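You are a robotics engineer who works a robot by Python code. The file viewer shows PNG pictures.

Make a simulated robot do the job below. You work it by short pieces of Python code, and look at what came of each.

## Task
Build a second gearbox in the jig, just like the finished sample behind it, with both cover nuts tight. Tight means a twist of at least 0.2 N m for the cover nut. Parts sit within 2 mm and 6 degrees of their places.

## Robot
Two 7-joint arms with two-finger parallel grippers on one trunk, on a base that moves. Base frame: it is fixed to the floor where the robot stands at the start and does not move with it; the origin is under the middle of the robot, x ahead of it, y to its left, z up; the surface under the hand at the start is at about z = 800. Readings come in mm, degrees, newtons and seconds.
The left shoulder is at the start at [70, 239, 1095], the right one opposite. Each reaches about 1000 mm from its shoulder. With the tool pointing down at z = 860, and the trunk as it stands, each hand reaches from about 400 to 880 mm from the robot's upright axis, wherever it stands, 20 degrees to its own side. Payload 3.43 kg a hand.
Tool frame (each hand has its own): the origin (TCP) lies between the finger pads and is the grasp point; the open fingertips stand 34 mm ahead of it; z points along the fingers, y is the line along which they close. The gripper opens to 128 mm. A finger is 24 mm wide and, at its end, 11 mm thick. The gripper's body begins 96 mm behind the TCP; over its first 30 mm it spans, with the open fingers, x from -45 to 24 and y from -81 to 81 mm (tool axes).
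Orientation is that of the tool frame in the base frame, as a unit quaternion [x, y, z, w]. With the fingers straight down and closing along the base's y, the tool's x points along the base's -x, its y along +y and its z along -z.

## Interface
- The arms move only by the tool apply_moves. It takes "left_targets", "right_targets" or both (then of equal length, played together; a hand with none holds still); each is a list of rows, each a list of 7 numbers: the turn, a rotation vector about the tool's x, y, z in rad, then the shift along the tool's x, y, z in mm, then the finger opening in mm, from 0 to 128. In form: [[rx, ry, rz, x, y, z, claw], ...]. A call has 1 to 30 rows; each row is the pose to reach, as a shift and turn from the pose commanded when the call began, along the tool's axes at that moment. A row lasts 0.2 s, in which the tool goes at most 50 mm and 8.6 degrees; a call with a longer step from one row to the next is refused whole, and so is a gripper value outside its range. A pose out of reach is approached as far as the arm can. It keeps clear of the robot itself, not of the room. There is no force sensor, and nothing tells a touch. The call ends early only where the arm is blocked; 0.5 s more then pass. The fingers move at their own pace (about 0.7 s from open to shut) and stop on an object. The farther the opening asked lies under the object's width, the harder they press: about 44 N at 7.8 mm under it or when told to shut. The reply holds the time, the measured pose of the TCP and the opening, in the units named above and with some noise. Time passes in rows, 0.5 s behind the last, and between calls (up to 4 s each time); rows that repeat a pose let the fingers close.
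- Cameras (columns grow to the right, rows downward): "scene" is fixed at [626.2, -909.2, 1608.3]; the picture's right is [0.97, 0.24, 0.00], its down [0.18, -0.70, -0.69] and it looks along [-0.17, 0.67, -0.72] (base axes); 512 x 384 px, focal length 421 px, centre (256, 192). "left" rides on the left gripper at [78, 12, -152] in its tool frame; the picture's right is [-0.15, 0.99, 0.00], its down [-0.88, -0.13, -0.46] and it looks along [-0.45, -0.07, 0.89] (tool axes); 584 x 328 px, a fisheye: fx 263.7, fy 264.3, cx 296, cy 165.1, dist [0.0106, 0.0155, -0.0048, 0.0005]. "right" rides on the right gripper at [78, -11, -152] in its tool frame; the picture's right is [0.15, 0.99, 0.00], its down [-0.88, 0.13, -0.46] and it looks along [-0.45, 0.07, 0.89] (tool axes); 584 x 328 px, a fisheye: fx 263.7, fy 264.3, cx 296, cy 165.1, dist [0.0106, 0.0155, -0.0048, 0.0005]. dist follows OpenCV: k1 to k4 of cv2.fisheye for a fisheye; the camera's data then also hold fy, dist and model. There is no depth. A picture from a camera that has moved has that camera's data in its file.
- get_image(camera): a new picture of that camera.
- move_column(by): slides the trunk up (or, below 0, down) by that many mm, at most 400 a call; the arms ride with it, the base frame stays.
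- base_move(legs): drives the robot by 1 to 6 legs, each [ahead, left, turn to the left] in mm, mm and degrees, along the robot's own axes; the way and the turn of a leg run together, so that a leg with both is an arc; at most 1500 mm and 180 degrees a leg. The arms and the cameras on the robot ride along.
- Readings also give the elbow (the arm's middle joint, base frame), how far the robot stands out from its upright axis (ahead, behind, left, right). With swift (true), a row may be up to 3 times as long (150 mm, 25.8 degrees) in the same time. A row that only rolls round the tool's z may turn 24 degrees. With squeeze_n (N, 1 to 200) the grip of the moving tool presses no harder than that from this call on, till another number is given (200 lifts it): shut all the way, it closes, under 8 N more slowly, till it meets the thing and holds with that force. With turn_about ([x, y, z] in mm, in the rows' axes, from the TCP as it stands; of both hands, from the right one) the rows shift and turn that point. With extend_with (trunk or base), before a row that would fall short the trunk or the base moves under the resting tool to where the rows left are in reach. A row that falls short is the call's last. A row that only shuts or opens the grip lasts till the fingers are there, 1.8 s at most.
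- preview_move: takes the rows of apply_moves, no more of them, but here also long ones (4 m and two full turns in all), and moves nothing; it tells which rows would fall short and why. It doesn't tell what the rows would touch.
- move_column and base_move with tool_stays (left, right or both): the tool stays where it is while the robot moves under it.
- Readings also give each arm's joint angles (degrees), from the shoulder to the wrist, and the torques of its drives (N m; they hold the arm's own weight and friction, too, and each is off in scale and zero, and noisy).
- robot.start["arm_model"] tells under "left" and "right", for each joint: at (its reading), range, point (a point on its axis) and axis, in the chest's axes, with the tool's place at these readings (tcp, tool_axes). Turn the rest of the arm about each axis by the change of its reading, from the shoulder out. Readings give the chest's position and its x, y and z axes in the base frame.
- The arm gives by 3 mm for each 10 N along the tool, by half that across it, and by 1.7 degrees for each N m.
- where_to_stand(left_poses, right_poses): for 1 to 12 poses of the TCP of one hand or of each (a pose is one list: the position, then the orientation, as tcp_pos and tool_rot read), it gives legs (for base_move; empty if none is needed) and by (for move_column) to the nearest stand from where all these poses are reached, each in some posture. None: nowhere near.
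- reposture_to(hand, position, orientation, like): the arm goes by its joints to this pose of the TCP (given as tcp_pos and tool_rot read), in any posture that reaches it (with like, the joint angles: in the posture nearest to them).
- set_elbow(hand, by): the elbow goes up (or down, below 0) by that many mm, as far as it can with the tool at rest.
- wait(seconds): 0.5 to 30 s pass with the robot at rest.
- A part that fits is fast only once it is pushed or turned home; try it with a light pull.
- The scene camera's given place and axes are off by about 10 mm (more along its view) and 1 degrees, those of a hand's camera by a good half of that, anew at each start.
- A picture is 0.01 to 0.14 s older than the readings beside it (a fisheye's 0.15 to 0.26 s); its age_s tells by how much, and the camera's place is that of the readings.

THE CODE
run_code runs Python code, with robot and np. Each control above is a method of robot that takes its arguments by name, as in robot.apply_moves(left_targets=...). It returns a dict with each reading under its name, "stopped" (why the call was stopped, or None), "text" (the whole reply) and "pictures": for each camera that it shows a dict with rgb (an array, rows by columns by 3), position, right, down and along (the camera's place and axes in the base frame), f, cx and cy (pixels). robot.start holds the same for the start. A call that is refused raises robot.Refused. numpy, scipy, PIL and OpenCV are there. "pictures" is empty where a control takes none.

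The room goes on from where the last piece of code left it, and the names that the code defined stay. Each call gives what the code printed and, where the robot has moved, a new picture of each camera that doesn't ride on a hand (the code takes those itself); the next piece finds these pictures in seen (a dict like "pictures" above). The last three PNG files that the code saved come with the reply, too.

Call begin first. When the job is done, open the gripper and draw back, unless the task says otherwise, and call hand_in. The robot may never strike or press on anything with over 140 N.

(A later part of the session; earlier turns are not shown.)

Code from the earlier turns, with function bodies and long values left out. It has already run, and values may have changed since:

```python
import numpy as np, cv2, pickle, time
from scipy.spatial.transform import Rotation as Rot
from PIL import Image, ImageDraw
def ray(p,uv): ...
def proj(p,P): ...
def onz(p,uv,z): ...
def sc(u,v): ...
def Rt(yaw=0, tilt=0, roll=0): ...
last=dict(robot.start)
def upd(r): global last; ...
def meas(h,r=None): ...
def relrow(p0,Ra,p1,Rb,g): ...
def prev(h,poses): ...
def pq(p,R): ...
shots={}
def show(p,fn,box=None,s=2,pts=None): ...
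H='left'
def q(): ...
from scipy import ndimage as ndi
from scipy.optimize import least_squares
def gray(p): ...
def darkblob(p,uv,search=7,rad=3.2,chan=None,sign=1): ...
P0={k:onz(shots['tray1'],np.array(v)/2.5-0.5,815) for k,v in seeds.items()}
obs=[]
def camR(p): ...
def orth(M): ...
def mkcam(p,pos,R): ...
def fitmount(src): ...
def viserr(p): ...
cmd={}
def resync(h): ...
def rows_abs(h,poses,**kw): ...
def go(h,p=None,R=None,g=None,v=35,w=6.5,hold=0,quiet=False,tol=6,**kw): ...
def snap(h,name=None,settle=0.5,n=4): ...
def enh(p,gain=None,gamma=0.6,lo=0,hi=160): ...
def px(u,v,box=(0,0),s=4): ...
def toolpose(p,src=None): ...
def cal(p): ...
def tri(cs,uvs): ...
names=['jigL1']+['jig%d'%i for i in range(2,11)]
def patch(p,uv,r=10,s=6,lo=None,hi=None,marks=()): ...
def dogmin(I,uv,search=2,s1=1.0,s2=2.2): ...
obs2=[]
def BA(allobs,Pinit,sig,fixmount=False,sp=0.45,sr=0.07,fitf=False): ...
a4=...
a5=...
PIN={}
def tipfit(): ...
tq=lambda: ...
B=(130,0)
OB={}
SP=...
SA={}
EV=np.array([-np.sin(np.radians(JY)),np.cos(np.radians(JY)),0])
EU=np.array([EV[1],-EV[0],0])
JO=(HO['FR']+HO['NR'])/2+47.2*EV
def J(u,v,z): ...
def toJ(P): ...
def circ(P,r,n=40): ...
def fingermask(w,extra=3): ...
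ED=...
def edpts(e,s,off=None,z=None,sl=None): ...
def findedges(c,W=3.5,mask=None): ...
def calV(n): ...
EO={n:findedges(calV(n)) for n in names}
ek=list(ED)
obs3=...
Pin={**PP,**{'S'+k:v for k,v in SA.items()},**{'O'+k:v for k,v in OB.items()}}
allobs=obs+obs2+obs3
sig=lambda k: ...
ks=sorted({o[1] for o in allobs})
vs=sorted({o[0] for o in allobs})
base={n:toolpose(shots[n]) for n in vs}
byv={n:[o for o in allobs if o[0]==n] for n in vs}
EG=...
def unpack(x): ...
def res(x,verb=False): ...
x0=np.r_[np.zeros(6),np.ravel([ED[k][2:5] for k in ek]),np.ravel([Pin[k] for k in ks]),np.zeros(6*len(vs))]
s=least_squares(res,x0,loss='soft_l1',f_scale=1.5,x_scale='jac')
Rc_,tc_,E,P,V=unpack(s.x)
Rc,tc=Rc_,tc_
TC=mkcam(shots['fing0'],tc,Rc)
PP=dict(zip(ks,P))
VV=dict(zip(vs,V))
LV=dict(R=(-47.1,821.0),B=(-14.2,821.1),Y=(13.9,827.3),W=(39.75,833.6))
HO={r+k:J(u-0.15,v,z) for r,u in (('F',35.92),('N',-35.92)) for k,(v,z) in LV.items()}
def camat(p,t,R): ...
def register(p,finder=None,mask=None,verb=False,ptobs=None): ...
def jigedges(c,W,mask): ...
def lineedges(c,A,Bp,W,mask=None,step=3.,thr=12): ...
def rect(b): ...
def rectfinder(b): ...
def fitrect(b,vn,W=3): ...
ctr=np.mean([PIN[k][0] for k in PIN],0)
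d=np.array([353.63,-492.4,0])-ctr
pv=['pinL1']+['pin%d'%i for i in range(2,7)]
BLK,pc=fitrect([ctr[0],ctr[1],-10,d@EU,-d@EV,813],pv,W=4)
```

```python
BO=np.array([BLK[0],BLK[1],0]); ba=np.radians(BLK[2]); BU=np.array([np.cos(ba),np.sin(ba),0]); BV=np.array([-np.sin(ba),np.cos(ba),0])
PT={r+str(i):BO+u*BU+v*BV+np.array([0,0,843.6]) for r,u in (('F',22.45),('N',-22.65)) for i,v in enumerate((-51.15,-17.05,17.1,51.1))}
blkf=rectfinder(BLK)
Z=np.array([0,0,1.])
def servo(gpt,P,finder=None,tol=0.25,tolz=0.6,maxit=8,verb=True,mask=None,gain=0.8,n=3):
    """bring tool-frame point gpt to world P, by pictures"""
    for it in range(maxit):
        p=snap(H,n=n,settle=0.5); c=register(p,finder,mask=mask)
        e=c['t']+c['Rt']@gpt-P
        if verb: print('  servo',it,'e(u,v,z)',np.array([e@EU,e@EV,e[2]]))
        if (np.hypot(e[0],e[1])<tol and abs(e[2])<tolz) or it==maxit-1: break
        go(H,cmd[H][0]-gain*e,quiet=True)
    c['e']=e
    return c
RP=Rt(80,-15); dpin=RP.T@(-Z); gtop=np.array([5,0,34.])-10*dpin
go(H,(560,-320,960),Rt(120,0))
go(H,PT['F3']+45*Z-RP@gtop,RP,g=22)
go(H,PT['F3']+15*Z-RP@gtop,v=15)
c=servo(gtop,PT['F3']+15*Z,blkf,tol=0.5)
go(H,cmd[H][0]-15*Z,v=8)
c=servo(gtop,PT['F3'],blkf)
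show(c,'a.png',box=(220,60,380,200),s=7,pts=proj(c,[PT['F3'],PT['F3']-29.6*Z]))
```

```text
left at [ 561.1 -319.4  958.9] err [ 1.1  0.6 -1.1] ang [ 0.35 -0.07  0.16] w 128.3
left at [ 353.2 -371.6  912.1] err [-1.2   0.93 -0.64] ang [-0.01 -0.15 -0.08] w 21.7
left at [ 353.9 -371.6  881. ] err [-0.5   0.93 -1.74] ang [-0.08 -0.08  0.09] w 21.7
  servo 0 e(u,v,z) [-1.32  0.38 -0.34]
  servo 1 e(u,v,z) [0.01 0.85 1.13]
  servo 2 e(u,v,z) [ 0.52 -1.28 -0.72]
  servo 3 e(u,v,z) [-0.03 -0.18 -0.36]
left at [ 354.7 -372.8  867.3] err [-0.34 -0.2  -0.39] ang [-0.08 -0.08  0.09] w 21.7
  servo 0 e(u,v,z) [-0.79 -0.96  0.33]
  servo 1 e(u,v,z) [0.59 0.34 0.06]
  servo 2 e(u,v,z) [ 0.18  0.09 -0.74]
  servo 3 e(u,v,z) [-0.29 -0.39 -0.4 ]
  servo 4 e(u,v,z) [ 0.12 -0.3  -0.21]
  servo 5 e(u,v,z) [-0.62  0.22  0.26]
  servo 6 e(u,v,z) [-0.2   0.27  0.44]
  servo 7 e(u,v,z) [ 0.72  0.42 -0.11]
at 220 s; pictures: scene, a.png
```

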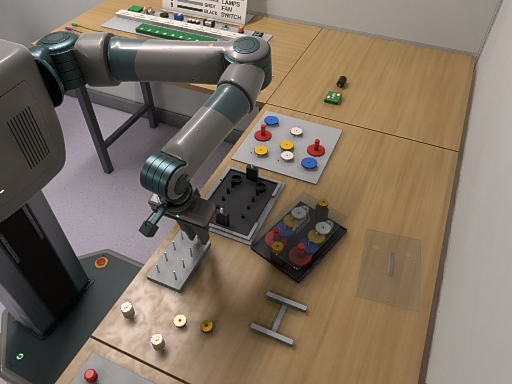

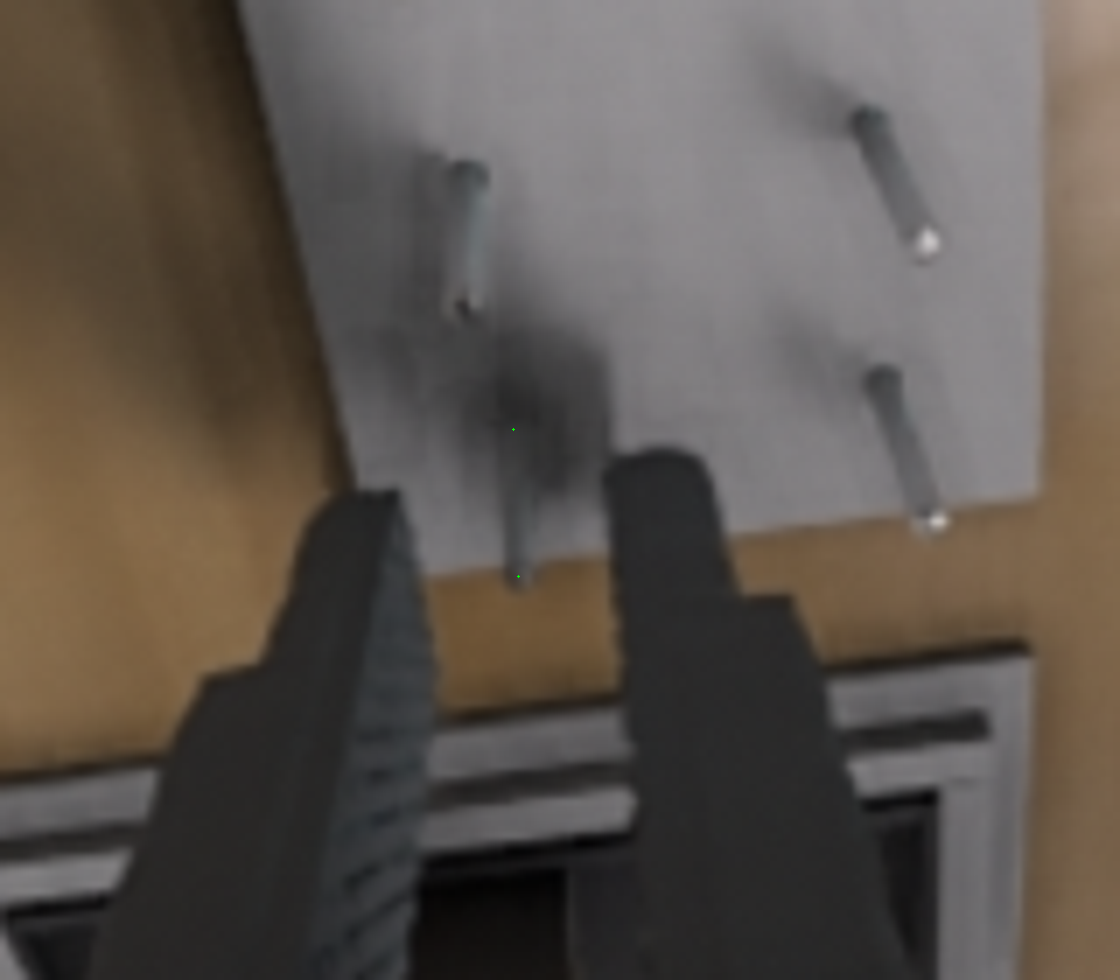

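```python
def err(gpt,P,finder=None,settle=0.5,mask=None):
    p=snap(H,n=2,settle=settle); c=register(p,finder,mask=mask); e=c['t']+c['Rt']@gpt-P
    return np.array([e@EU,e@EV,e[2]]),c
for i in range(3):
    e,c=err(gtop,PT['F3'],blkf,1.0); print('wait',e,c['tcp'],c['q'],last['left_elbow'],last['chest position'])
for i in range(4):
    go(H,quiet=True); e,c=err(gtop,PT['F3'],blkf); print('zero',e,c['tcp'],c['q'],last['left_elbow'],last['chest position'])
for d in (-0.2,-0.2,-0.2,-0.2,-0.2):
    go(H,cmd[H][0]+d*EU,quiet=True); e,c=err(gtop,PT['F3'],blkf); print('u',d,e,c['tcp'],c['q'],last['left_elbow'],last['chest position'])
```

```text
wait [ 0.7   0.41 -0.09] [ 356.4 -370.7  867.6] [93.5, 22.3, -98.8, 118.4, -89.2, 96.7, 7.1] [407.1, -101.9, 1143.9] [-130.4, -374.2, 1125.2]
wait [ 0.7  0.4 -0.1] [ 356.4 -370.7  867.6] [93.5, 22.3, -98.8, 118.4, -89.2, 96.7, 7.1] [407.1, -101.9, 1143.9] [-130.4, -374.2, 1125.2]
wait [ 0.71  0.42 -0.07] [ 356.4 -370.7  867.6] [93.5, 22.3, -98.8, 118.4, -89.2, 96.7, 7.1] [407.1, -101.9, 1143.9] [-130.4, -374.2, 1125.2]
zero [ 0.7   0.39 -0.08] [ 356.4 -370.7  867.6] [93.5, 22.3, -98.8, 118.4, -89.2, 96.7, 7.1] [407.1, -101.9, 1143.9] [-130.4, -374.2, 1125.2]
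zero [ 0.7   0.4  -0.08] [ 356.4 -370.7  867.6] [93.5, 22.3, -98.8, 118.4, -89.2, 96.7, 7.1] [407.1, -101.9, 1143.9] [-130.4, -374.2, 1125.2]
zero [ 0.71  0.41 -0.08] [ 356.4 -370.7  867.6] [93.5, 22.3, -98.8, 118.4, -89.2, 96.7, 7.1] [407.1, -101.9, 1143.9] [-130.4, -374.2, 1125.2]
zero [ 0.69  0.45 -0.1 ] [ 356.4 -370.7  867.6] [93.5, 22.3, -98.8, 118.4, -89.2, 96.7, 7.1] [407.1, -101.9, 1143.9] [-130.4, -374.2, 1125.2]
u -0.2 [ 0.7   0.39 -0.09] [ 356.4 -370.7  867.6] [93.5, 22.3, -98.8, 118.4, -89.2, 96.7, 7.1] [407.1, -101.9, 1143.9] [-130.4, -374.2, 1125.2]
u -0.2 [ 0.7   0.43 -0.11] [ 356.4 -370.7  867.6] [93.5, 22.3, -98.8, 118.4, -89.2, 96.7, 7.1] [407.1, -101.9, 1143.9] [-130.4, -374.2, 1125.2]
u -0.2 [0.15 0.02 0.32] [ 355.9 -371.   867.9] [93.5, 22.3, -98.8, 118.4, -89.1, 96.7, 7.2] [407.1, -101.9, 1143.9] [-130.4, -374.2, 1125.2]
u -0.2 [0.18 0.02 0.29] [ 355.9 -371.   867.9] [93.5, 22.3, -98.8, 118.4, -89.1, 96.7, 7.2] [409.2, -104.5, 1143.1] [-130.4, -374.2, 1125.2]
u -0.2 [-0.67  0.43  0.59] [ 353.5 -372.1  867.8] [93.5, 22.3, -98.8, 118.6, -89.1, 96.7, 7.3] [405.7, -100.5, 1146.3] [-130.4, -374.2, 1125.2]
at 231 s; pictures: scene
```

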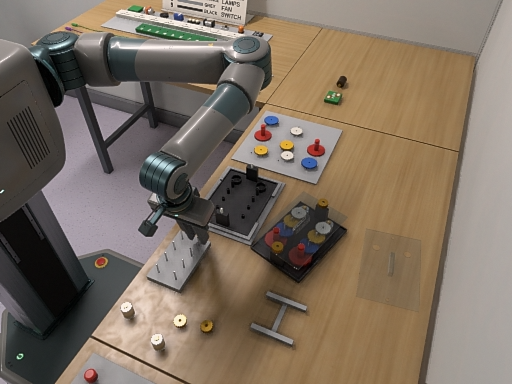

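```python
c=servo(gtop,PT['F3'],blkf,tol=0.35,gain=0.6)
go(H,g=8,quiet=True); go(H,g=0,hold=2)
e,c=err(gtop,PT['F3'],blkf); print('closed',e,c['w'])
held=dict(top=c['Rt'].T@(PT['F3']-c['t']),d=c['Rt'].T@(-Z)); print(held)
im1=show(c,None,box=(250,80,340,170),s=7,pts=proj(c,[PT['F3'],PT['F3']-29.6*Z]))
go(H,cmd[H][0]+14*Z,v=3)
e,c=err(gtop,PT['F3'],blkf); print('lifted',e,c['w'])
L=np.array([30,35,40.])
pp=proj(TC,held['top']+np.outer(L,held['d']))
im2=show(c,None,box=(250,80,340,170),s=7,pts=pp)
go(H,cmd[H][0]+50*Z,v=20)
p=snap(H,'held1')
im3=show(p,None,box=(250,80,340,170),s=7,pts=pp)
Image.fromarray(np.hstack([np.array(i) for i in (im1,im2,im3)])).save('a.png')
```

```text
servo 0 e(u,v,z) [-0.64  0.41  0.6 ]
  servo 1 e(u,v,z) [ 0.28 -0.34 -0.18]
  servo 2 e(u,v,z) [-0.39  0.19  0.06]
  servo 3 e(u,v,z) [ 0.37  0.2  -0.56]
  servo 4 e(u,v,z) [-0.11 -0.13 -0.34]
left at [ 354.2 -372.8  868.1] err [-0.94 -0.51  0.15] ang [ 0.17  0.   -0.06] w 2.3
closed [-0.01 -0.65  0.38] 2.3
{'top': array([ 1.89, -0.01, 24.88]), 'd': array([ 0.26, -0.  ,  0.97])}
left at [ 355.8 -371.7  881.6] err [ 0.66  0.59 -0.35] ang [ 0.01  0.01 -0.06] w 2.3
lifted [ 0.65  0.47 14.41] 2.3
left at [ 354.6 -371.4  932.1] err [-0.54  0.89  0.15] ang [ 0.17 -0.02  0.1 ] w 2.3
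at 241 s; pictures: scene, a.png
```

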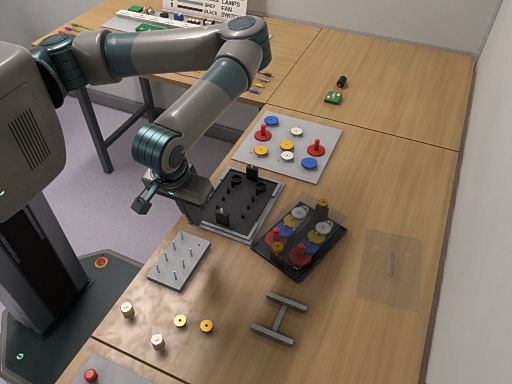

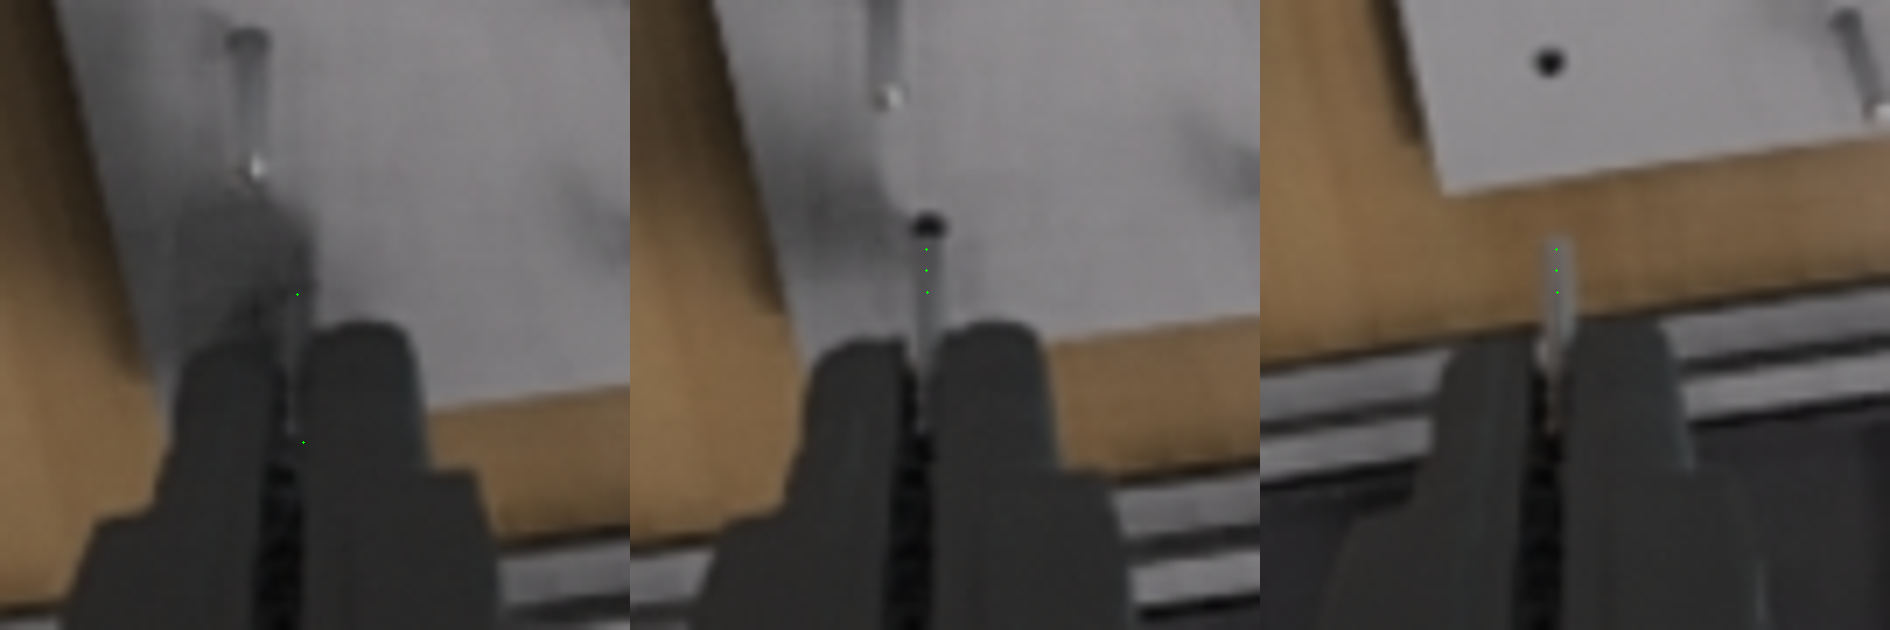

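```python
c=register(shots['held1'],blkf,verb=True); b=darkblob(c,proj(c,PT['F3']-29.4*Z),search=3,rad=3.5); print('block hole',toJ(onz(c,b[0],814.2))-toJ(PT['F3']))
def tipmeas(p,held,plot=False):
    F=p['f32']; S_=(F[...,0]-F[...,2])/(F[...,0]+F[...,2])
    u0=proj(TC,held['top']+40*held['d']); a=u0-proj(TC,held['top']+35*held['d']); a/=np.linalg.norm(a); n=np.array([-a[1],a[0]])
    s=np.arange(-8,6.01,0.25); t=np.arange(-6,6.01,0.25)
    X=u0+s[:,None,None]*a+t[None,:,None]*n
    A=ndi.map_coordinates(S_,[X[...,1],X[...,0]],order=1)
    bg=np.median(A[:,np.abs(t)>4.5]); Wt=np.clip(bg-A,0,None)
    row=Wt[(s>-6)&(s<-1)].mean(0); row=np.clip(row-0.15*row.max(),0,None); lat=(row*t).sum()/row.sum()
    col=Wt[:,np.abs(t-lat)<1.1].mean(1); lv=col[(s>-5)&(s<-1)].mean()
    j=np.where((col<lv/2)&(s>-3))[0][0]; end=s[j-1]+0.25*(col[j-1]-lv/2)/(col[j-1]-col[j])
    return lat,end,bg,lv,(Wt[(s>-6)&(s<-1)].mean(0).sum()*0.25/lv)
print(tipmeas(shots['held1'],held))
gt=held['top']+40*held['d']
def pinmask():
    m=np.zeros((328,584),np.uint8); cv2.circle(m,(292,122),12,1,-1); return m>0
def hover(gt,P,R,zs=885):
    pt=cmd[H][0]+cmd[H][1]@gt
    if pt[2]<zs: go(H,cmd[H][0]+(zs-pt[2])*Z,quiet=True)
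    go(H,np.array([P[0],P[1],zs])-R@gt,R,quiet=True)
    go(H,P-R@gt,v=15,quiet=True)
hover(gt,HO['FW']+8*Z,RP)
c=servo(gt,HO['FW']+8*Z,mask=pinmask(),tol=0.5)
def holeerr(c,ks=None):
    I=np.log(gray(c)+5); mk=fingermask(c['w'])|pinmask(); out={}
    for k in ks or HO:
        uv=proj(c,HO[k])
        if uv.min()<14 or uv[1]>300 or mk[int(uv[1]),int(uv[0])]: continue
        b=dogmin(I,uv)
        if b and b[1]>0.03: out[k]=(toJ(onz(c,b[0],HO[k][2]))-toJ(HO[k]))[:2]
    return out
print(holeerr(c)); register(c,mask=pinmask(),verb=True)
show(enh(c),'a.png',box=(200,0,420,180),s=6,pts=proj(c,list(HO.values())+[c['t']+c['Rt']@gt]))
```

```text
reg [-1.02  0.12  0.21  0.01  0.02 -0.02] 0 37 -0.01 1 26 -0.02 2 33 -0.02
block hole [ -0.14   0.02 -29.4 ]
code30:4: RuntimeWarning: invalid value encountered in divide
  F=p['f32']; S_=(F[...,0]-F[...,2])/(F[...,0]+F[...,2])
(np.float64(0.4021909429907157), np.float64(1.9791997820138931), np.float32(0.31752416), np.float32(0.26126826), np.float32(5.287402))
  servo 0 e(u,v,z) [ 0.22  0.5  -0.8 ]
  servo 1 e(u,v,z) [-0.19 -0.77 -0.07]
  servo 2 e(u,v,z) [-0.    0.32  0.23]
{'FB': array([ 0.13, -0.02]), 'FY': array([ 0.26, -0.04]), 'FW': array([0.01, 0.05]), 'NB': array([0.45, 0.01]), 'NY': array([ 0.27, -0.32]), 'NW': array([ 0.19, -0.23])}
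reg [ 0.71  0.53 -4.09  0.01 -0.02  0.12] h+v 13 0.16 h-u 11 0.06 h+u 3 0.01 p+v 16 -0.08 p-u 48 -0.01 p+u 42 0.00
at 249 s; pictures: scene, a.png
```

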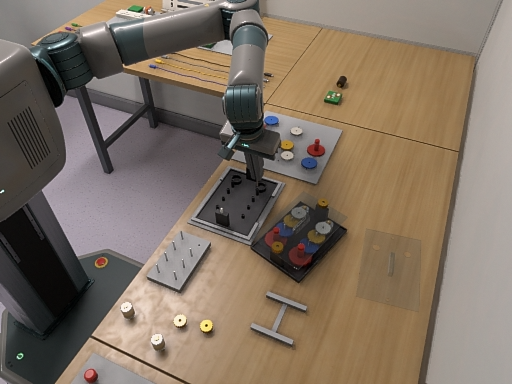

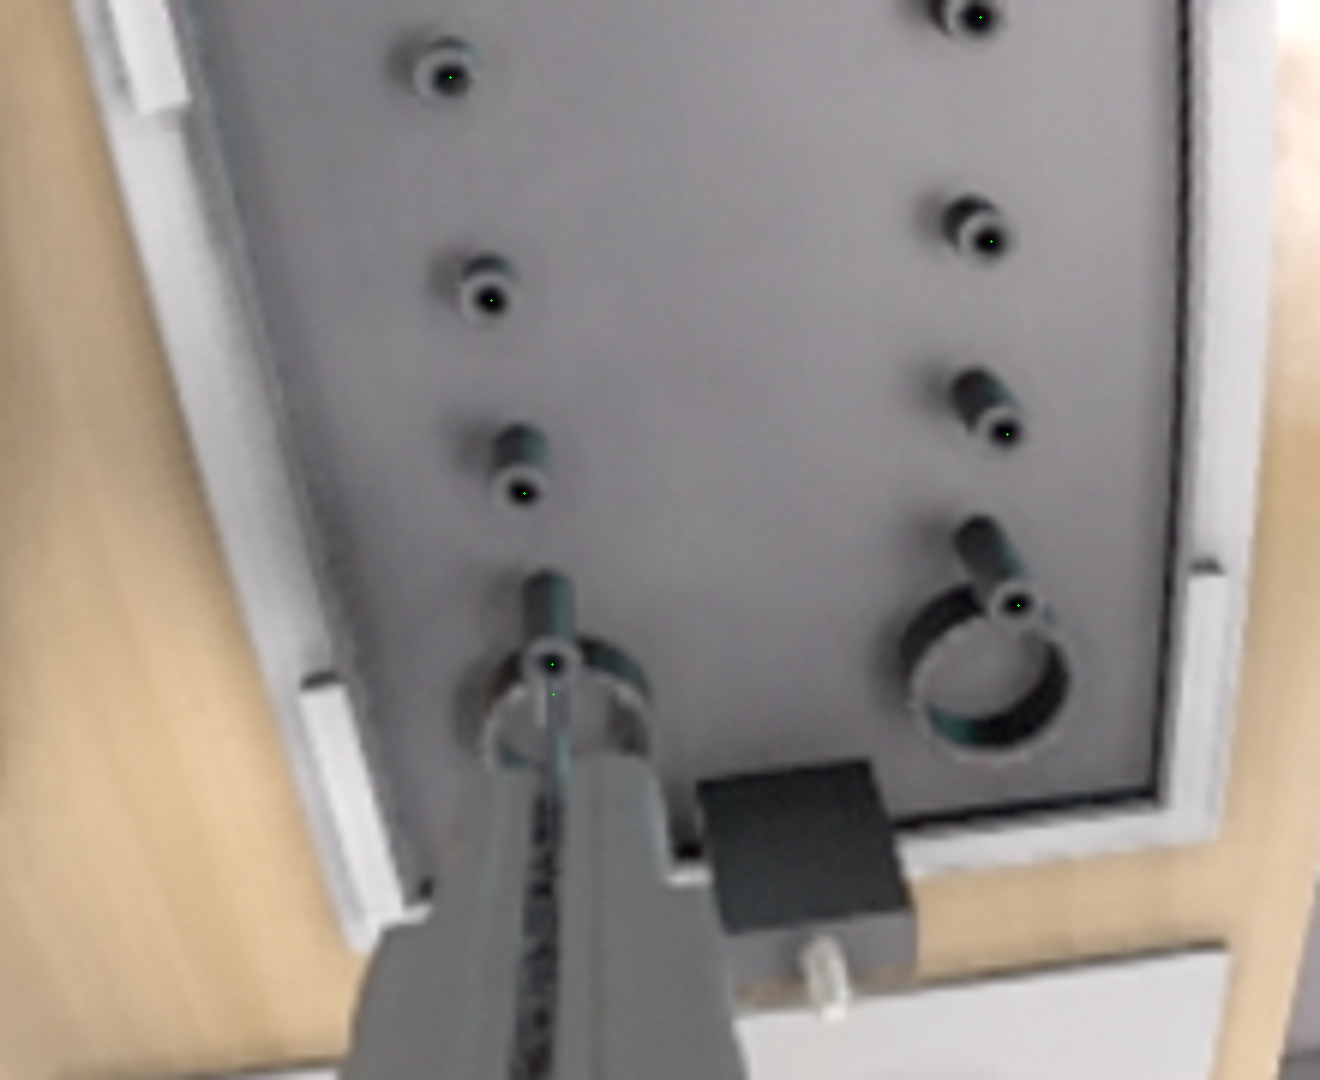

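```python
print('cmd',cmd[H][0],'tcp',c['tcp'],'cam',toolpose(shots['held1'],'cam')[0]*0+toolpose(snap(H),'cam')[0],'reg',c['t'])
p=snap(H); c=register(p,mask=pinmask(),verb=True); print(toolpose(p),c['t'])
print(last['text'])
```

```text
cmd [ 446.33 -176.37  906.82] tcp [ 446.4 -176.3  905.6] cam [ 447.17 -176.31  907.55] reg [ 446.43 -176.31  906.34]
reg [-0.35 -0.04 -0.26 -0.    0.02  0.02] h+v 13 0.18 h-u 11 0.06 h+u 3 0.00 p+v 16 -0.06 p-u 48 -0.00 p+u 41 0.01
(array([ 446.78, -176.26,  906.58]), array([[-0.17, -0.98,  0.04],
       [-0.95,  0.17,  0.26],
       [-0.26,  0.  , -0.97]])) [ 446.43 -176.29  906.32]
time_s: 249.7
left_tcp_pos: [446.4, -176.2, 905.6]
left_tool_rot: [-0.637, 0.76, 0.084, 0.1]
left_gripper_width: 2.3
left_joint angles: [98.7, 49.4, -99.6, 117.7, -91.9, 98.7, -21.3]
left_joint torques: [20.25, -2.35, 7.68, -2.19, -0.02, -0.03, 0.66]
left_elbow: [336.8, 86.3, 1161.4]
right_tcp_pos: [42.1, -936.3, 1119.5]
right_tool_rot: [0.1, 0.995, 0.0, 0.001]
right_gripper_width: 127.8
right_joint angles: [45.3, 114.1, -17.4, 125.2, -58.2, 103.1, -153.8]
right_joint torques: [0.41, 14.8, 4.08, -0.77, 0.18, 0.01, 0.23]
right_elbow: [-281.7, -992.2, 1263.3]
trunk travel left (down, up): [-603.0, 337.0]
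robot x, y, heading: [-129.4, -373.9, -11.1]
stands out: [596.0, 299.0, 617.0, 719.0]
chest position: [-130.8, -373.7, 1124.2]
chest axes: [[0.981, -0.1941, -0.0024], [0.1941, 0.981, 0.0007], [0.0022, -0.0012, 1.0]]
at 250 s; pictures: scene
```

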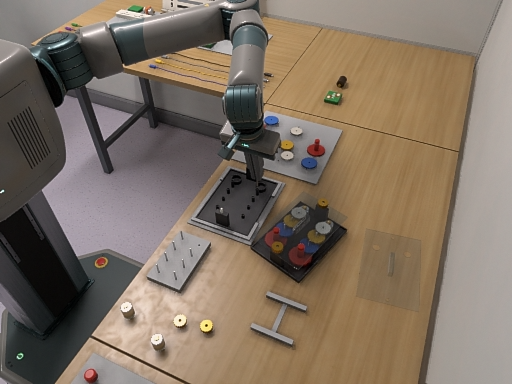

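```python
_tp=toolpose
def toolpose(p,src=None):
    if src is None and 'raw' in p: return p['raw']
    r=_tp(p,src)
    if src is None: p['raw']=r
    return r
np.seterr(invalid='ignore',divide='ignore')
gt=held['top']+40*held['d']+np.array([0,0.32,0])
T=HO['FW']
go(H,cmd[H][0]-5.5*Z,v=3,quiet=True)
c=servo(gt,T+2.5*Z,mask=pinmask(),tol=0.25,gain=0.6,maxit=12)
ims=[show(enh(c),None,box=(262,85,322,145),s=7)]
for dz in (3,3,3):
    go(H,cmd[H][0]-dz*Z,v=1.5,quiet=True)
    e,c=err(gt,T,mask=pinmask()); ec=cmd[H][0]+cmd[H][1]@gt-T; print(e,'cmd',ec,c['w'],tq())
    ims.append(show(enh(c),None,box=(262,85,322,145),s=7))
    if e[2]-ec[2]>2.5: break
Image.fromarray(np.hstack([np.array(i) for i in ims])).save('a.png')
```

```text
servo 0 e(u,v,z) [-0.14  0.67  0.85]
  servo 1 e(u,v,z) [-0.1  -0.49  0.12]
  servo 2 e(u,v,z) [-0.1  -0.51  0.12]
  servo 3 e(u,v,z) [-0.03  0.77  0.53]
  servo 4 e(u,v,z) [-0.03 -0.18 -0.31]
[ 0.08  0.15 -0.9 ] cmd [-0.12 -0.02 -0.77] 2.3 [20.41 -2.34  6.13 -0.47  0.01 -0.1   0.7 ]
[ 0.27  0.14 -4.97] cmd [-0.12 -0.02 -3.77] 2.3 [21.33 -1.6   7.36 -1.79  0.29 -0.37  0.67]
[ 0.1   0.35 -7.91] cmd [-0.12 -0.02 -6.77] 2.3 [20.65 -2.26  7.38 -0.96  0.21 -0.13  0.71]
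at 259 s; pictures: scene, a.png
```

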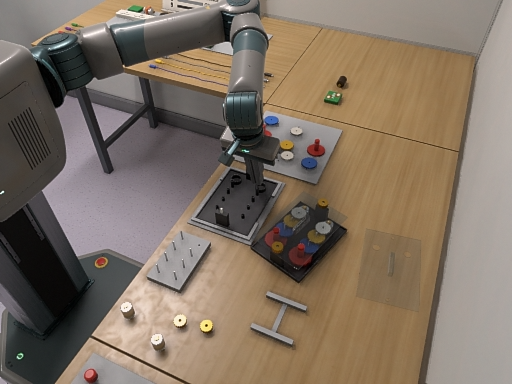

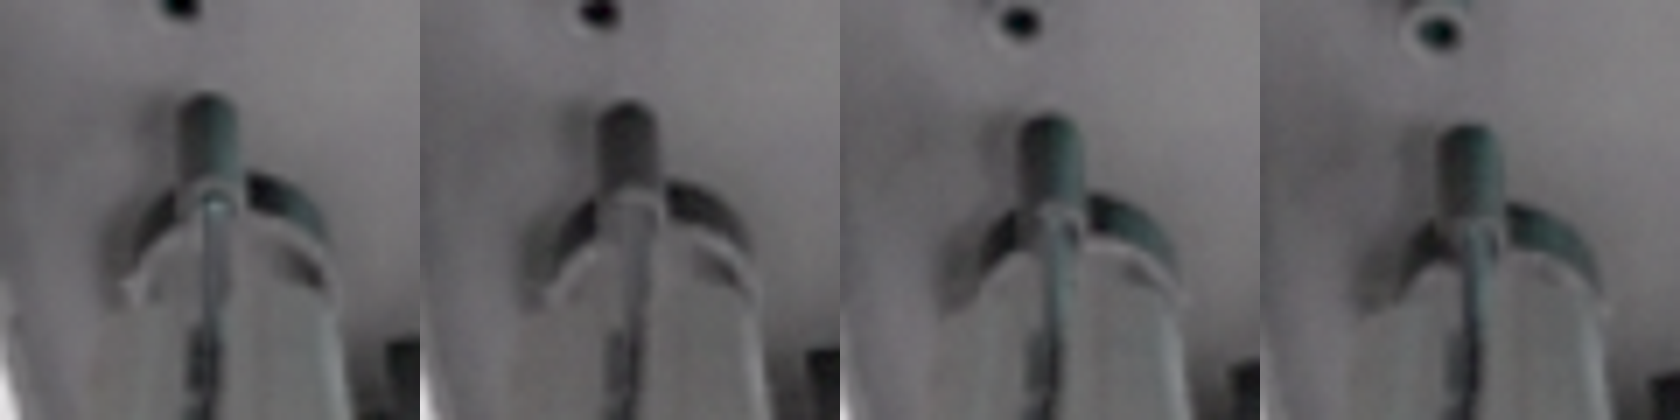

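```python
ims=[]
for dz in (6,6,2,2,2,2,2,2):
    go(H,cmd[H][0]-dz*Z,v=2,quiet=True,tol=10)
    e,c=err(gt,T,mask=pinmask()); ec=cmd[H][0]+cmd[H][1]@gt-T; print(e,'cmd',ec,'tcp lag',c['tcp'][2]-cmd[H][0][2],c['w'],tq())
    ims.append(show(enh(c),None,box=(262,85,322,145),s=4))
    if e[2]-ec[2]>3.0: break
Image.fromarray(np.hstack([np.array(i) for i in ims])).save('a.png')
```

```text
[  0.02   0.4  -13.51] cmd [ -0.12  -0.02 -12.77] tcp lag -0.7463311283662506 2.3 [21.55 -1.99  6.9  -0.62  0.13  0.    0.45]
[  0.34   0.01 -19.54] cmd [ -0.12  -0.02 -18.77] tcp lag -0.9463311283662961 2.3 [21.45 -3.41  6.35  0.39  0.22 -0.63  0.63]
[  0.39   0.07 -21.99] cmd [ -0.12  -0.02 -20.77] tcp lag -1.5463311283663188 2.3 [20.64 -2.    7.02 -0.48  0.17 -0.02  0.7 ]
[  0.25   0.26 -23.52] cmd [ -0.12  -0.02 -22.77] tcp lag -1.6463311283662279 2.3 [20.12 -2.82  6.43 -0.72  0.29  0.03  0.71]
[  0.26   0.34 -23.64] cmd [ -0.12  -0.02 -24.77] tcp lag 0.35366887163377214 2.3 [17.17 -3.25  5.47 -1.3   0.53 -0.77  0.61]
[  0.31   0.22 -23.55] cmd [ -0.12  -0.02 -26.77] tcp lag 2.2536688716337494 2.3 [17.35 -2.96  4.17  0.09  0.43 -0.95  0.77]
at 267 s; pictures: scene, a.png
```

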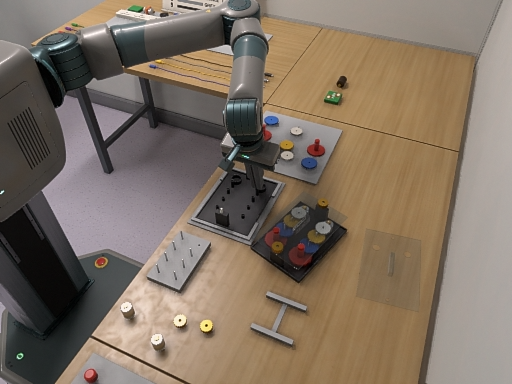

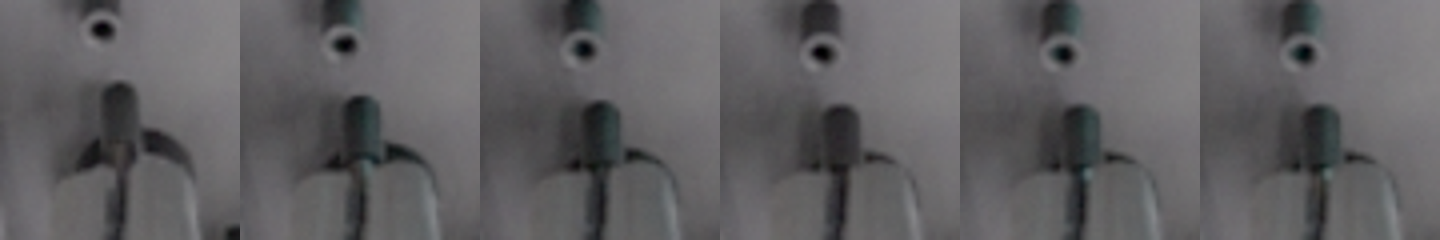

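```python
for dz in (2,2,-4,-3,-1.5,-1.5,-1.5):
    go(H,cmd[H][0]-dz*Z,v=2,quiet=True,tol=12)
    e,c=err(gt,T,mask=pinmask()); ec=cmd[H][0]+cmd[H][1]@gt-T; print(e,'cmd',ec,'tcp lag',c['tcp'][2]-cmd[H][0][2],c['w'],tq())
```

```text
[  0.38   0.19 -23.65] cmd [ -0.12  -0.02 -28.77] tcp lag 4.253668871633749 2.3 [15.37 -3.26  3.06 -0.35  0.52 -1.44  0.53]
[  0.45   0.15 -23.67] cmd [ -0.12  -0.02 -30.77] tcp lag 6.153668871633727 2.3 [12.96 -3.92  2.38 -0.1   0.4  -1.99  0.66]
[  0.51   0.05 -23.58] cmd [ -0.12  -0.02 -26.77] tcp lag 2.2536688716337494 2.3 [15.65 -2.88  4.    0.57  0.5  -1.29  0.65]
[  0.42   0.19 -23.59] cmd [ -0.12  -0.02 -23.77] tcp lag -0.6463311283662279 2.3 [19.22 -2.25  5.11  0.38  0.33 -0.48  0.51]
[  0.06   0.22 -23.43] cmd [ -0.12  -0.02 -22.27] tcp lag -0.8463311283662733 2.3 [21.71 -2.2   7.29 -0.11  0.22 -0.23  0.65]
[ -0.17   0.25 -21.95] cmd [ -0.12  -0.02 -20.77] tcp lag -0.2463311283662506 2.3 [20.66 -1.86  6.93 -0.56  0.18  0.    0.52]
[ -0.05   0.04 -20.92] cmd [ -0.12  -0.02 -19.27] tcp lag -0.8463311283662733 2.3 [21.19 -3.27  7.7  -0.46  0.4  -0.46  0.64]
at 274 s; pictures: scene
```

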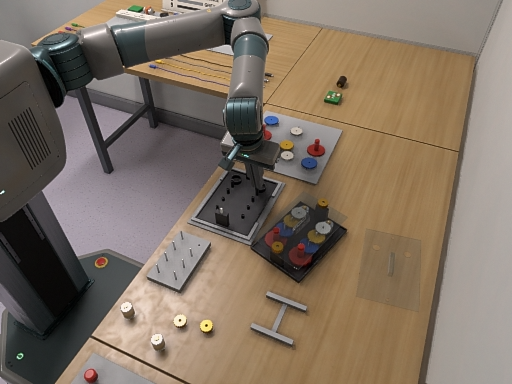

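```python
go(H,cmd[H][0]-5*Z,v=2,quiet=True)
e,c=err(gt,T,mask=pinmask()); print('seated',e)
go(H,g=18,hold=1,quiet=True); go(H,cmd[H][0]+40*Z,v=10,quiet=True)
p=snap(H); c=register(p); im0=show(enh(c),None,box=(240,30,360,150),s=5,pts=proj(c,[HO['FW'],np.r_[HO['FW'][:2],850]]))
YC=0.3
def pickpin(k):
    g=gtop+np.array([0,YC,0])
    go(H,g=22,quiet=True)
    hover(g,PT[k]+14*Z,RP,zs=900)
    c=servo(g,PT[k]+14*Z,blkf,tol=0.9,tolz=1,verb=False)
    go(H,cmd[H][0]-14*Z,v=8,quiet=True)
    c=servo(g,PT[k],blkf,tol=0.35,gain=0.6,verb=False,maxit=10); print('grasp err',c['e'])
    go(H,g=8,quiet=True); go(H,g=0,hold=2,quiet=True)
    e,c=err(g,PT[k],blkf); print('closed',e,c['w'])
    assert 1.5<c['w']<3.5
    held=dict(top=c['Rt'].T@(PT[k]-c['t']),d=c['Rt'].T@(-Z))
    held['top'][1]=0; held['d'][1]=0
    go(H,cmd[H][0]+14*Z,v=3,quiet=True)
    go(H,cmd[H][0]+45*Z,v=20,quiet=True)
    # look at the tip against the bare bench
    go(H,np.array([395,-470,885.])-RP@(held['top']+40*held['d']),quiet=True)
    p=snap(H); m=tipmeas(p,held); print('held',held['top'],'tip',np.array(m),p['w'])
    held['gt']=held['top']+40*held['d']+np.array([(m[1]-2.0)*0.85*0.5,m[0]*0.82,0]); held['im']=show(p,None,box=(262,85,322,145),s=5)
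    assert abs(m[0]-0.4)<1 and abs(m[1]-2)<1.2
    return held
def setpin(held,k):
    gt=held['gt']; T=HO[k].copy()
    hover(gt,T+7*Z,RP,zs=885)
    c=servo(gt,T+7*Z,mask=pinmask(),tol=0.7,tolz=1,verb=False); he=holeerr(c); print('holes',he)
    go(H,cmd[H][0]-4.5*Z,v=3,quiet=True)
    c=servo(gt,T+2.5*Z,mask=pinmask(),tol=0.25,gain=0.6,maxit=14,verb=False); print('aligned',c['e'])
    off=cmd[H][0]+cmd[H][1]@gt-(c['t']+c['Rt']@gt)
    for dz in (4,3):
        go(H,cmd[H][0]-dz*Z,v=1.5,quiet=True)
        e,c=err(gt,T,mask=pinmask()); lag=e[2]-(cmd[H][0]+cmd[H][1]@gt-off-T)[2]; print(' ',e,'lag',round(lag,1))
        if lag>2.0:
            go(H,cmd[H][0]+9*Z,v=3,quiet=True); raise RuntimeError('did not enter')
    zc=(cmd[H][0]+cmd[H][1]@gt-off)[2]
    go(H,cmd[H][0]-(zc-806.0)*Z,v=2.5,quiet=True,tol=10)
    e,c=err(gt,T,mask=pinmask()); print('bottom z',e[2]+T[2],e,tq())
    assert abs(e[2]+T[2]-810)<1.0
    go(H,cmd[H][0]+3*Z,v=2,quiet=True)
    go(H,g=18,hold=1,quiet=True); go(H,cmd[H][0]+40*Z,v=10,quiet=True)
    p=snap(H); c=register(p); return show(enh(c),None,box=(240,30,360,150),s=5,pts=proj(c,[HO[k],np.r_[HO[k][:2],850]]))
held=pickpin('N3'); im1=setpin(held,'NW')
Image.fromarray(np.hstack([np.array(im0),np.array(held['im'].resize((600,600))),np.array(im1)])).save('a.png')
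```

```text
seated [ -0.07   0.23 -23.57]
grasp err [-0.08 -0.07  0.49]
closed [0.38 0.33 0.2 ] 2.3
held [ 2.78  0.   24.45] tip [1.12 1.36 0.3  0.05 4.45] 2.3
holes {'FR': array([-0.36,  0.93]), 'FB': array([-0.3 , -0.47]), 'FY': array([-0.57,  0.23]), 'NB': array([-0.22, -0.05]), 'NY': array([-0.64, -0.14]), 'NW': array([-0.35, -0.21])}
aligned [ 0.28 -0.21 -0.11]
  [-0.22 -0.06 -1.27] lag 0.3
  [-0.49  0.5  -5.12] lag -0.5
bottom z 809.9563158171401 [ -0.49   0.45 -23.64] [14.82 -2.01  4.73 -0.65 -0.25 -1.18  0.56]
at 327 s; pictures: scene, a.png
```

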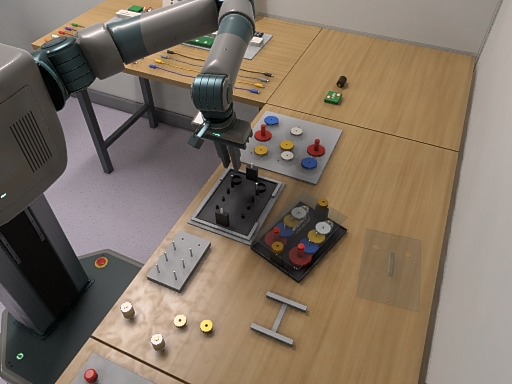

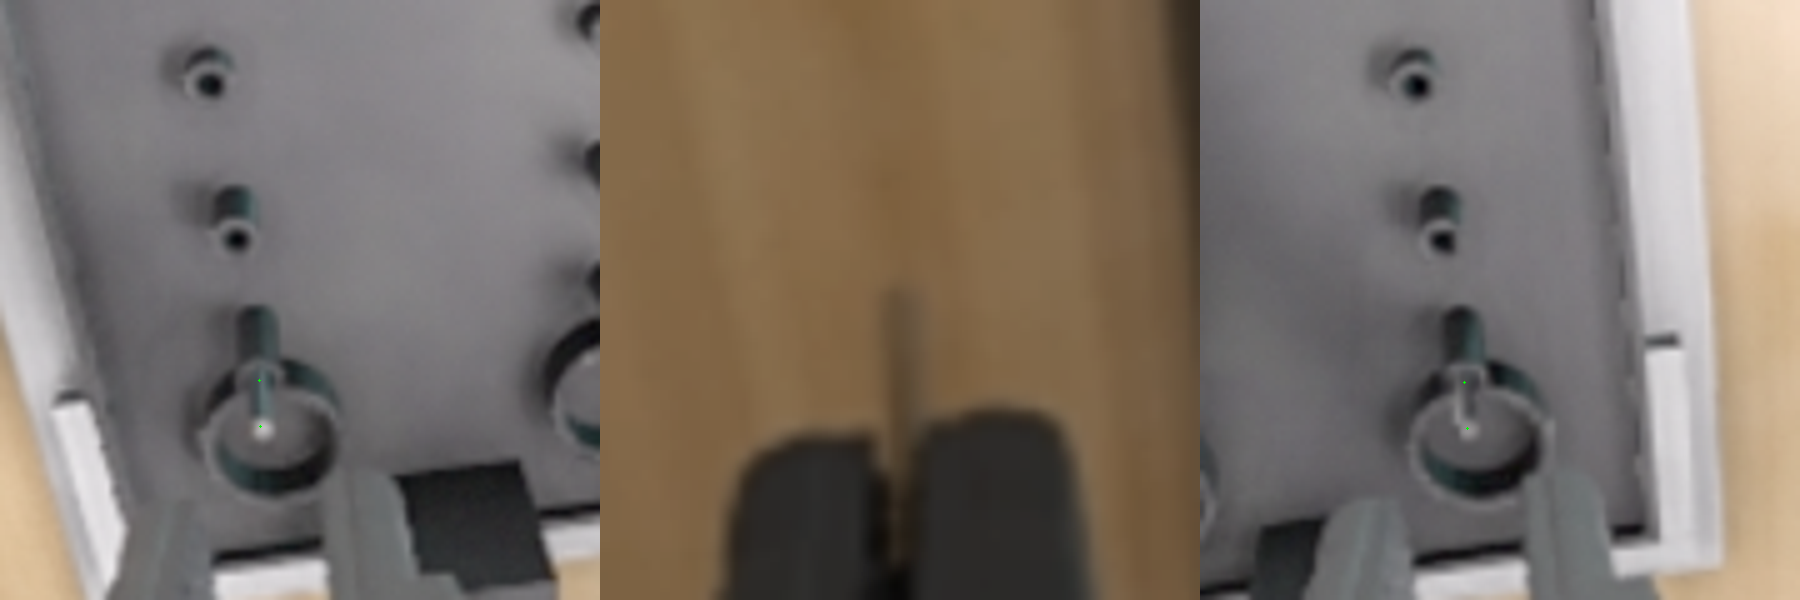

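```python
filled={'FW','NW'}
def pickpin(k):
    g=gtop+np.array([0,YC,0])
    go(H,g=22,quiet=True)
    hover(g,PT[k]+14*Z,RP,zs=895)
    c=servo(g,PT[k]+14*Z,blkf,tol=0.9,tolz=1,verb=False)
    go(H,cmd[H][0]-14*Z,v=8,quiet=True)
    c=servo(g,PT[k],blkf,tol=0.35,gain=0.6,verb=False,maxit=10); print('grasp err',c['e'])
    go(H,g=8,quiet=True); go(H,g=0,hold=2,quiet=True)
    e,c=err(g,PT[k],blkf); print('closed',e,c['w'])
    assert 1.5<c['w']<3.5
    held=dict(top=c['Rt'].T@(PT[k]-c['t']),d=c['Rt'].T@(-Z))
    held['top'][1]=0.32; held['d'][1]=0
    go(H,cmd[H][0]+14*Z,v=3,quiet=True)
    go(H,cmd[H][0]+50*Z,v=20,quiet=True)
    p=snap(H); held['gt']=held['top']+40*held['d']
    held['im']=show(p,None,box=(272,100,312,150),s=8,pts=proj(TC,[held['gt']])); print('held',held['top'],p['w'])
    assert 1.5<p['w']<3.5
    return held
hoff=np.zeros(2)
def setpin(held,k):
    global hoff
    gt=held['gt']; T=HO[k]+hoff[0]*EU+hoff[1]*EV
    hover(gt,T+9*Z,RP,zs=885)
    c=servo(gt,T+9*Z,mask=pinmask(),tol=0.8,tolz=1,verb=False)
    I=np.log(gray(c)+5); b=dogmin(I,proj(c,T)); he=holeerr(c,[x for x in HO if x not in filled]); 
    own=(toJ(onz(c,b[0],T[2]))-toJ(HO[k]))[:2]; he[k]=own
    hoff=(np.median(list(he.values()),0)+own)/2; print('holes',he,hoff)
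    assert np.abs(hoff).max()<1.2
    T=HO[k]+hoff[0]*EU+hoff[1]*EV
    go(H,cmd[H][0]-6.5*Z,v=3,quiet=True)
    c=servo(gt,T+2.5*Z,mask=pinmask(),tol=0.25,gain=0.6,maxit=14,verb=False); print('aligned',c['e'])
    off=cmd[H][0]+cmd[H][1]@gt-(c['t']+c['Rt']@gt)
    for dz in (4,3):
        go(H,cmd[H][0]-dz*Z,v=1.5,quiet=True)
        e,c=err(gt,T,mask=pinmask()); lag=e[2]-(cmd[H][0]+cmd[H][1]@gt-off-T)[2]; print(' ',e,'lag',round(lag,1))
        if lag>2.0:
            go(H,cmd[H][0]+9*Z,v=3,quiet=True); raise RuntimeError('did not enter')
    zc=(cmd[H][0]+cmd[H][1]@gt-off)[2]
    go(H,cmd[H][0]-(zc-806.5)*Z,v=2.5,quiet=True,tol=10)
    e,c=err(gt,T,mask=pinmask()); print('bottom z',e[2]+T[2],e,tq())
    assert abs(e[2]+T[2]-810)<1.0
    go(H,cmd[H][0]+2.5*Z,v=2,quiet=True)
    go(H,g=18,hold=1,quiet=True); go(H,cmd[H][0]+40*Z,v=10,quiet=True); filled.add(k)
    p=snap(H); c=register(p); return show(enh(c),None,box=(250,40,340,140),s=4,pts=proj(c,[HO[k],np.r_[HO[k][:2],850]]))
ims=[]
for a,b in (('F2','FY'),('N2','NY'),('F1','FB')):
    held=pickpin(a); ims.append(np.array(held['im'])); ims.append(np.array(setpin(held,b)))
    Image.fromarray(np.hstack(ims)).save('a.png')
```

```text
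grasp err [ 0.28 -0.07  0.28]
closed [ 0.33 -0.34 -0.1 ] 2.6
held [ 2.05  0.32 24.34] 2.6
holes {'FR': array([-0.15,  0.11]), 'FB': array([-0.23, -0.06]), 'FY': array([-0.12, -0.19]), 'NR': array([ 0.38, -0.2 ]), 'NB': array([ 0.13, -0.35]), 'NY': array([ 0.05, -0.32])} [-0.08 -0.2 ]
aligned [-0.28  0.16 -0.43]
  [-0.06  1.04 -1.75] lag 0.2
  [-0.38  1.22 -3.88] lag 1.1
bottom z 809.9742590731562 [  0.02   0.46 -17.33] [18.62 -2.64  4.68 -0.91  0.04 -0.99  0.66]
grasp err [ 0.14 -0.08 -0.2 ]
closed [-0.21  0.5   0.52] 2.5
held [ 3.03  0.32 24.71] 2.5
holes {'FR': array([-0.15, -0.44]), 'FB': array([-0.66, -0.48]), 'NR': array([-0.28, -0.66]), 'NB': array([ 0.01, -1.03]), 'NY': array([-0.31, -1.12])} [-0.29 -0.89]
aligned [ 0.23 -0.04  0.48]
  [ 0.23 -0.13 -0.99] lag 0.0
  [ 0.52  0.46 -1.07] lag 3.0
Traceback (most recent call last):
  File "code36", line 49, in <module>
    held=pickpin(a); ims.append(np.array(held['im'])); ims.append(np.array(setpin(held,b)))
                                                                           ~~~~~~^^^^^^^^
  File "code36", line 39, in setpin
    go(H,cmd[H][0]+9*Z,v=3,quiet=True); raise RuntimeError('did not enter')
                                        ^^^^^^^^^^^^^^^^^^^^^^^^^^^^^^^^^^^
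RuntimeError: did not enter
at 409 s; pictures: scene, a.png
```

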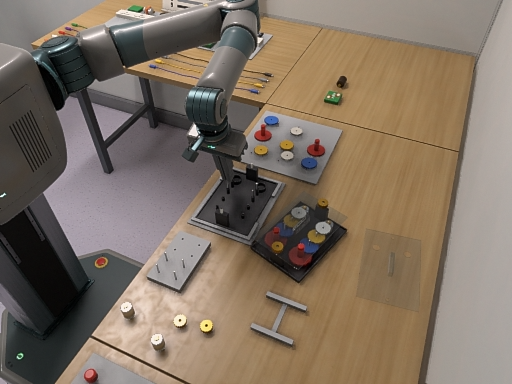

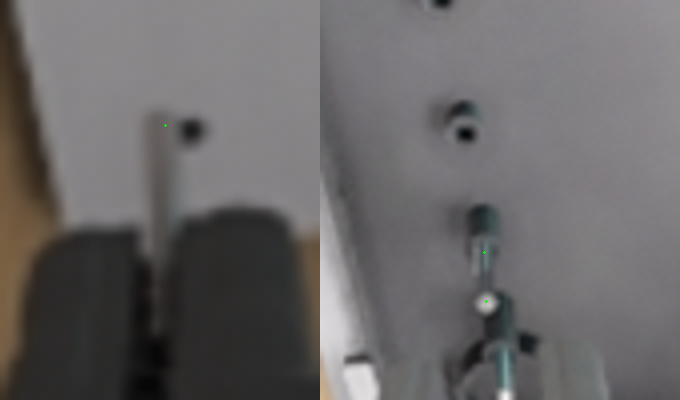

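```python
gt=held['gt']; p=snap(H,n=8); c=register(p,mask=pinmask(),verb=True)
print(holeerr(c,[x for x in HO if x not in filled]), toJ(c['t']+c['Rt']@gt)-toJ(HO['NY']))
a=show(enh(c),None,box=(272,100,312,150),s=16,pts=proj(c,[HO['NY'],c['t']+c['Rt']@gt]))
b=held['im'].resize((640,800),Image.BICUBIC)
Image.fromarray(np.hstack([np.array(a),np.array(b)])).save('a.png')
show(enh(c),'b.png',box=(160,0,400,180),s=5,pts=proj(c,list(HO.values())))
```

```text
reg [ 0.02 -1.04  0.08  0.14  0.03  0.21] h-v 8 -0.07 h+v 2 -0.18 h-u 5 0.12 h+u 22 -0.07 p+v 2 -0.02 p-u 57 -0.01 p+u 44 0.16
{'FR': array([-0.17, -0.38]), 'FB': array([-0.79, -0.14]), 'NR': array([-0.41, -0.97]), 'NB': array([-0.16, -1.03])} [ 0.71 -0.81  4.68]
at 410 s; pictures: scene, a.png, b.png
```

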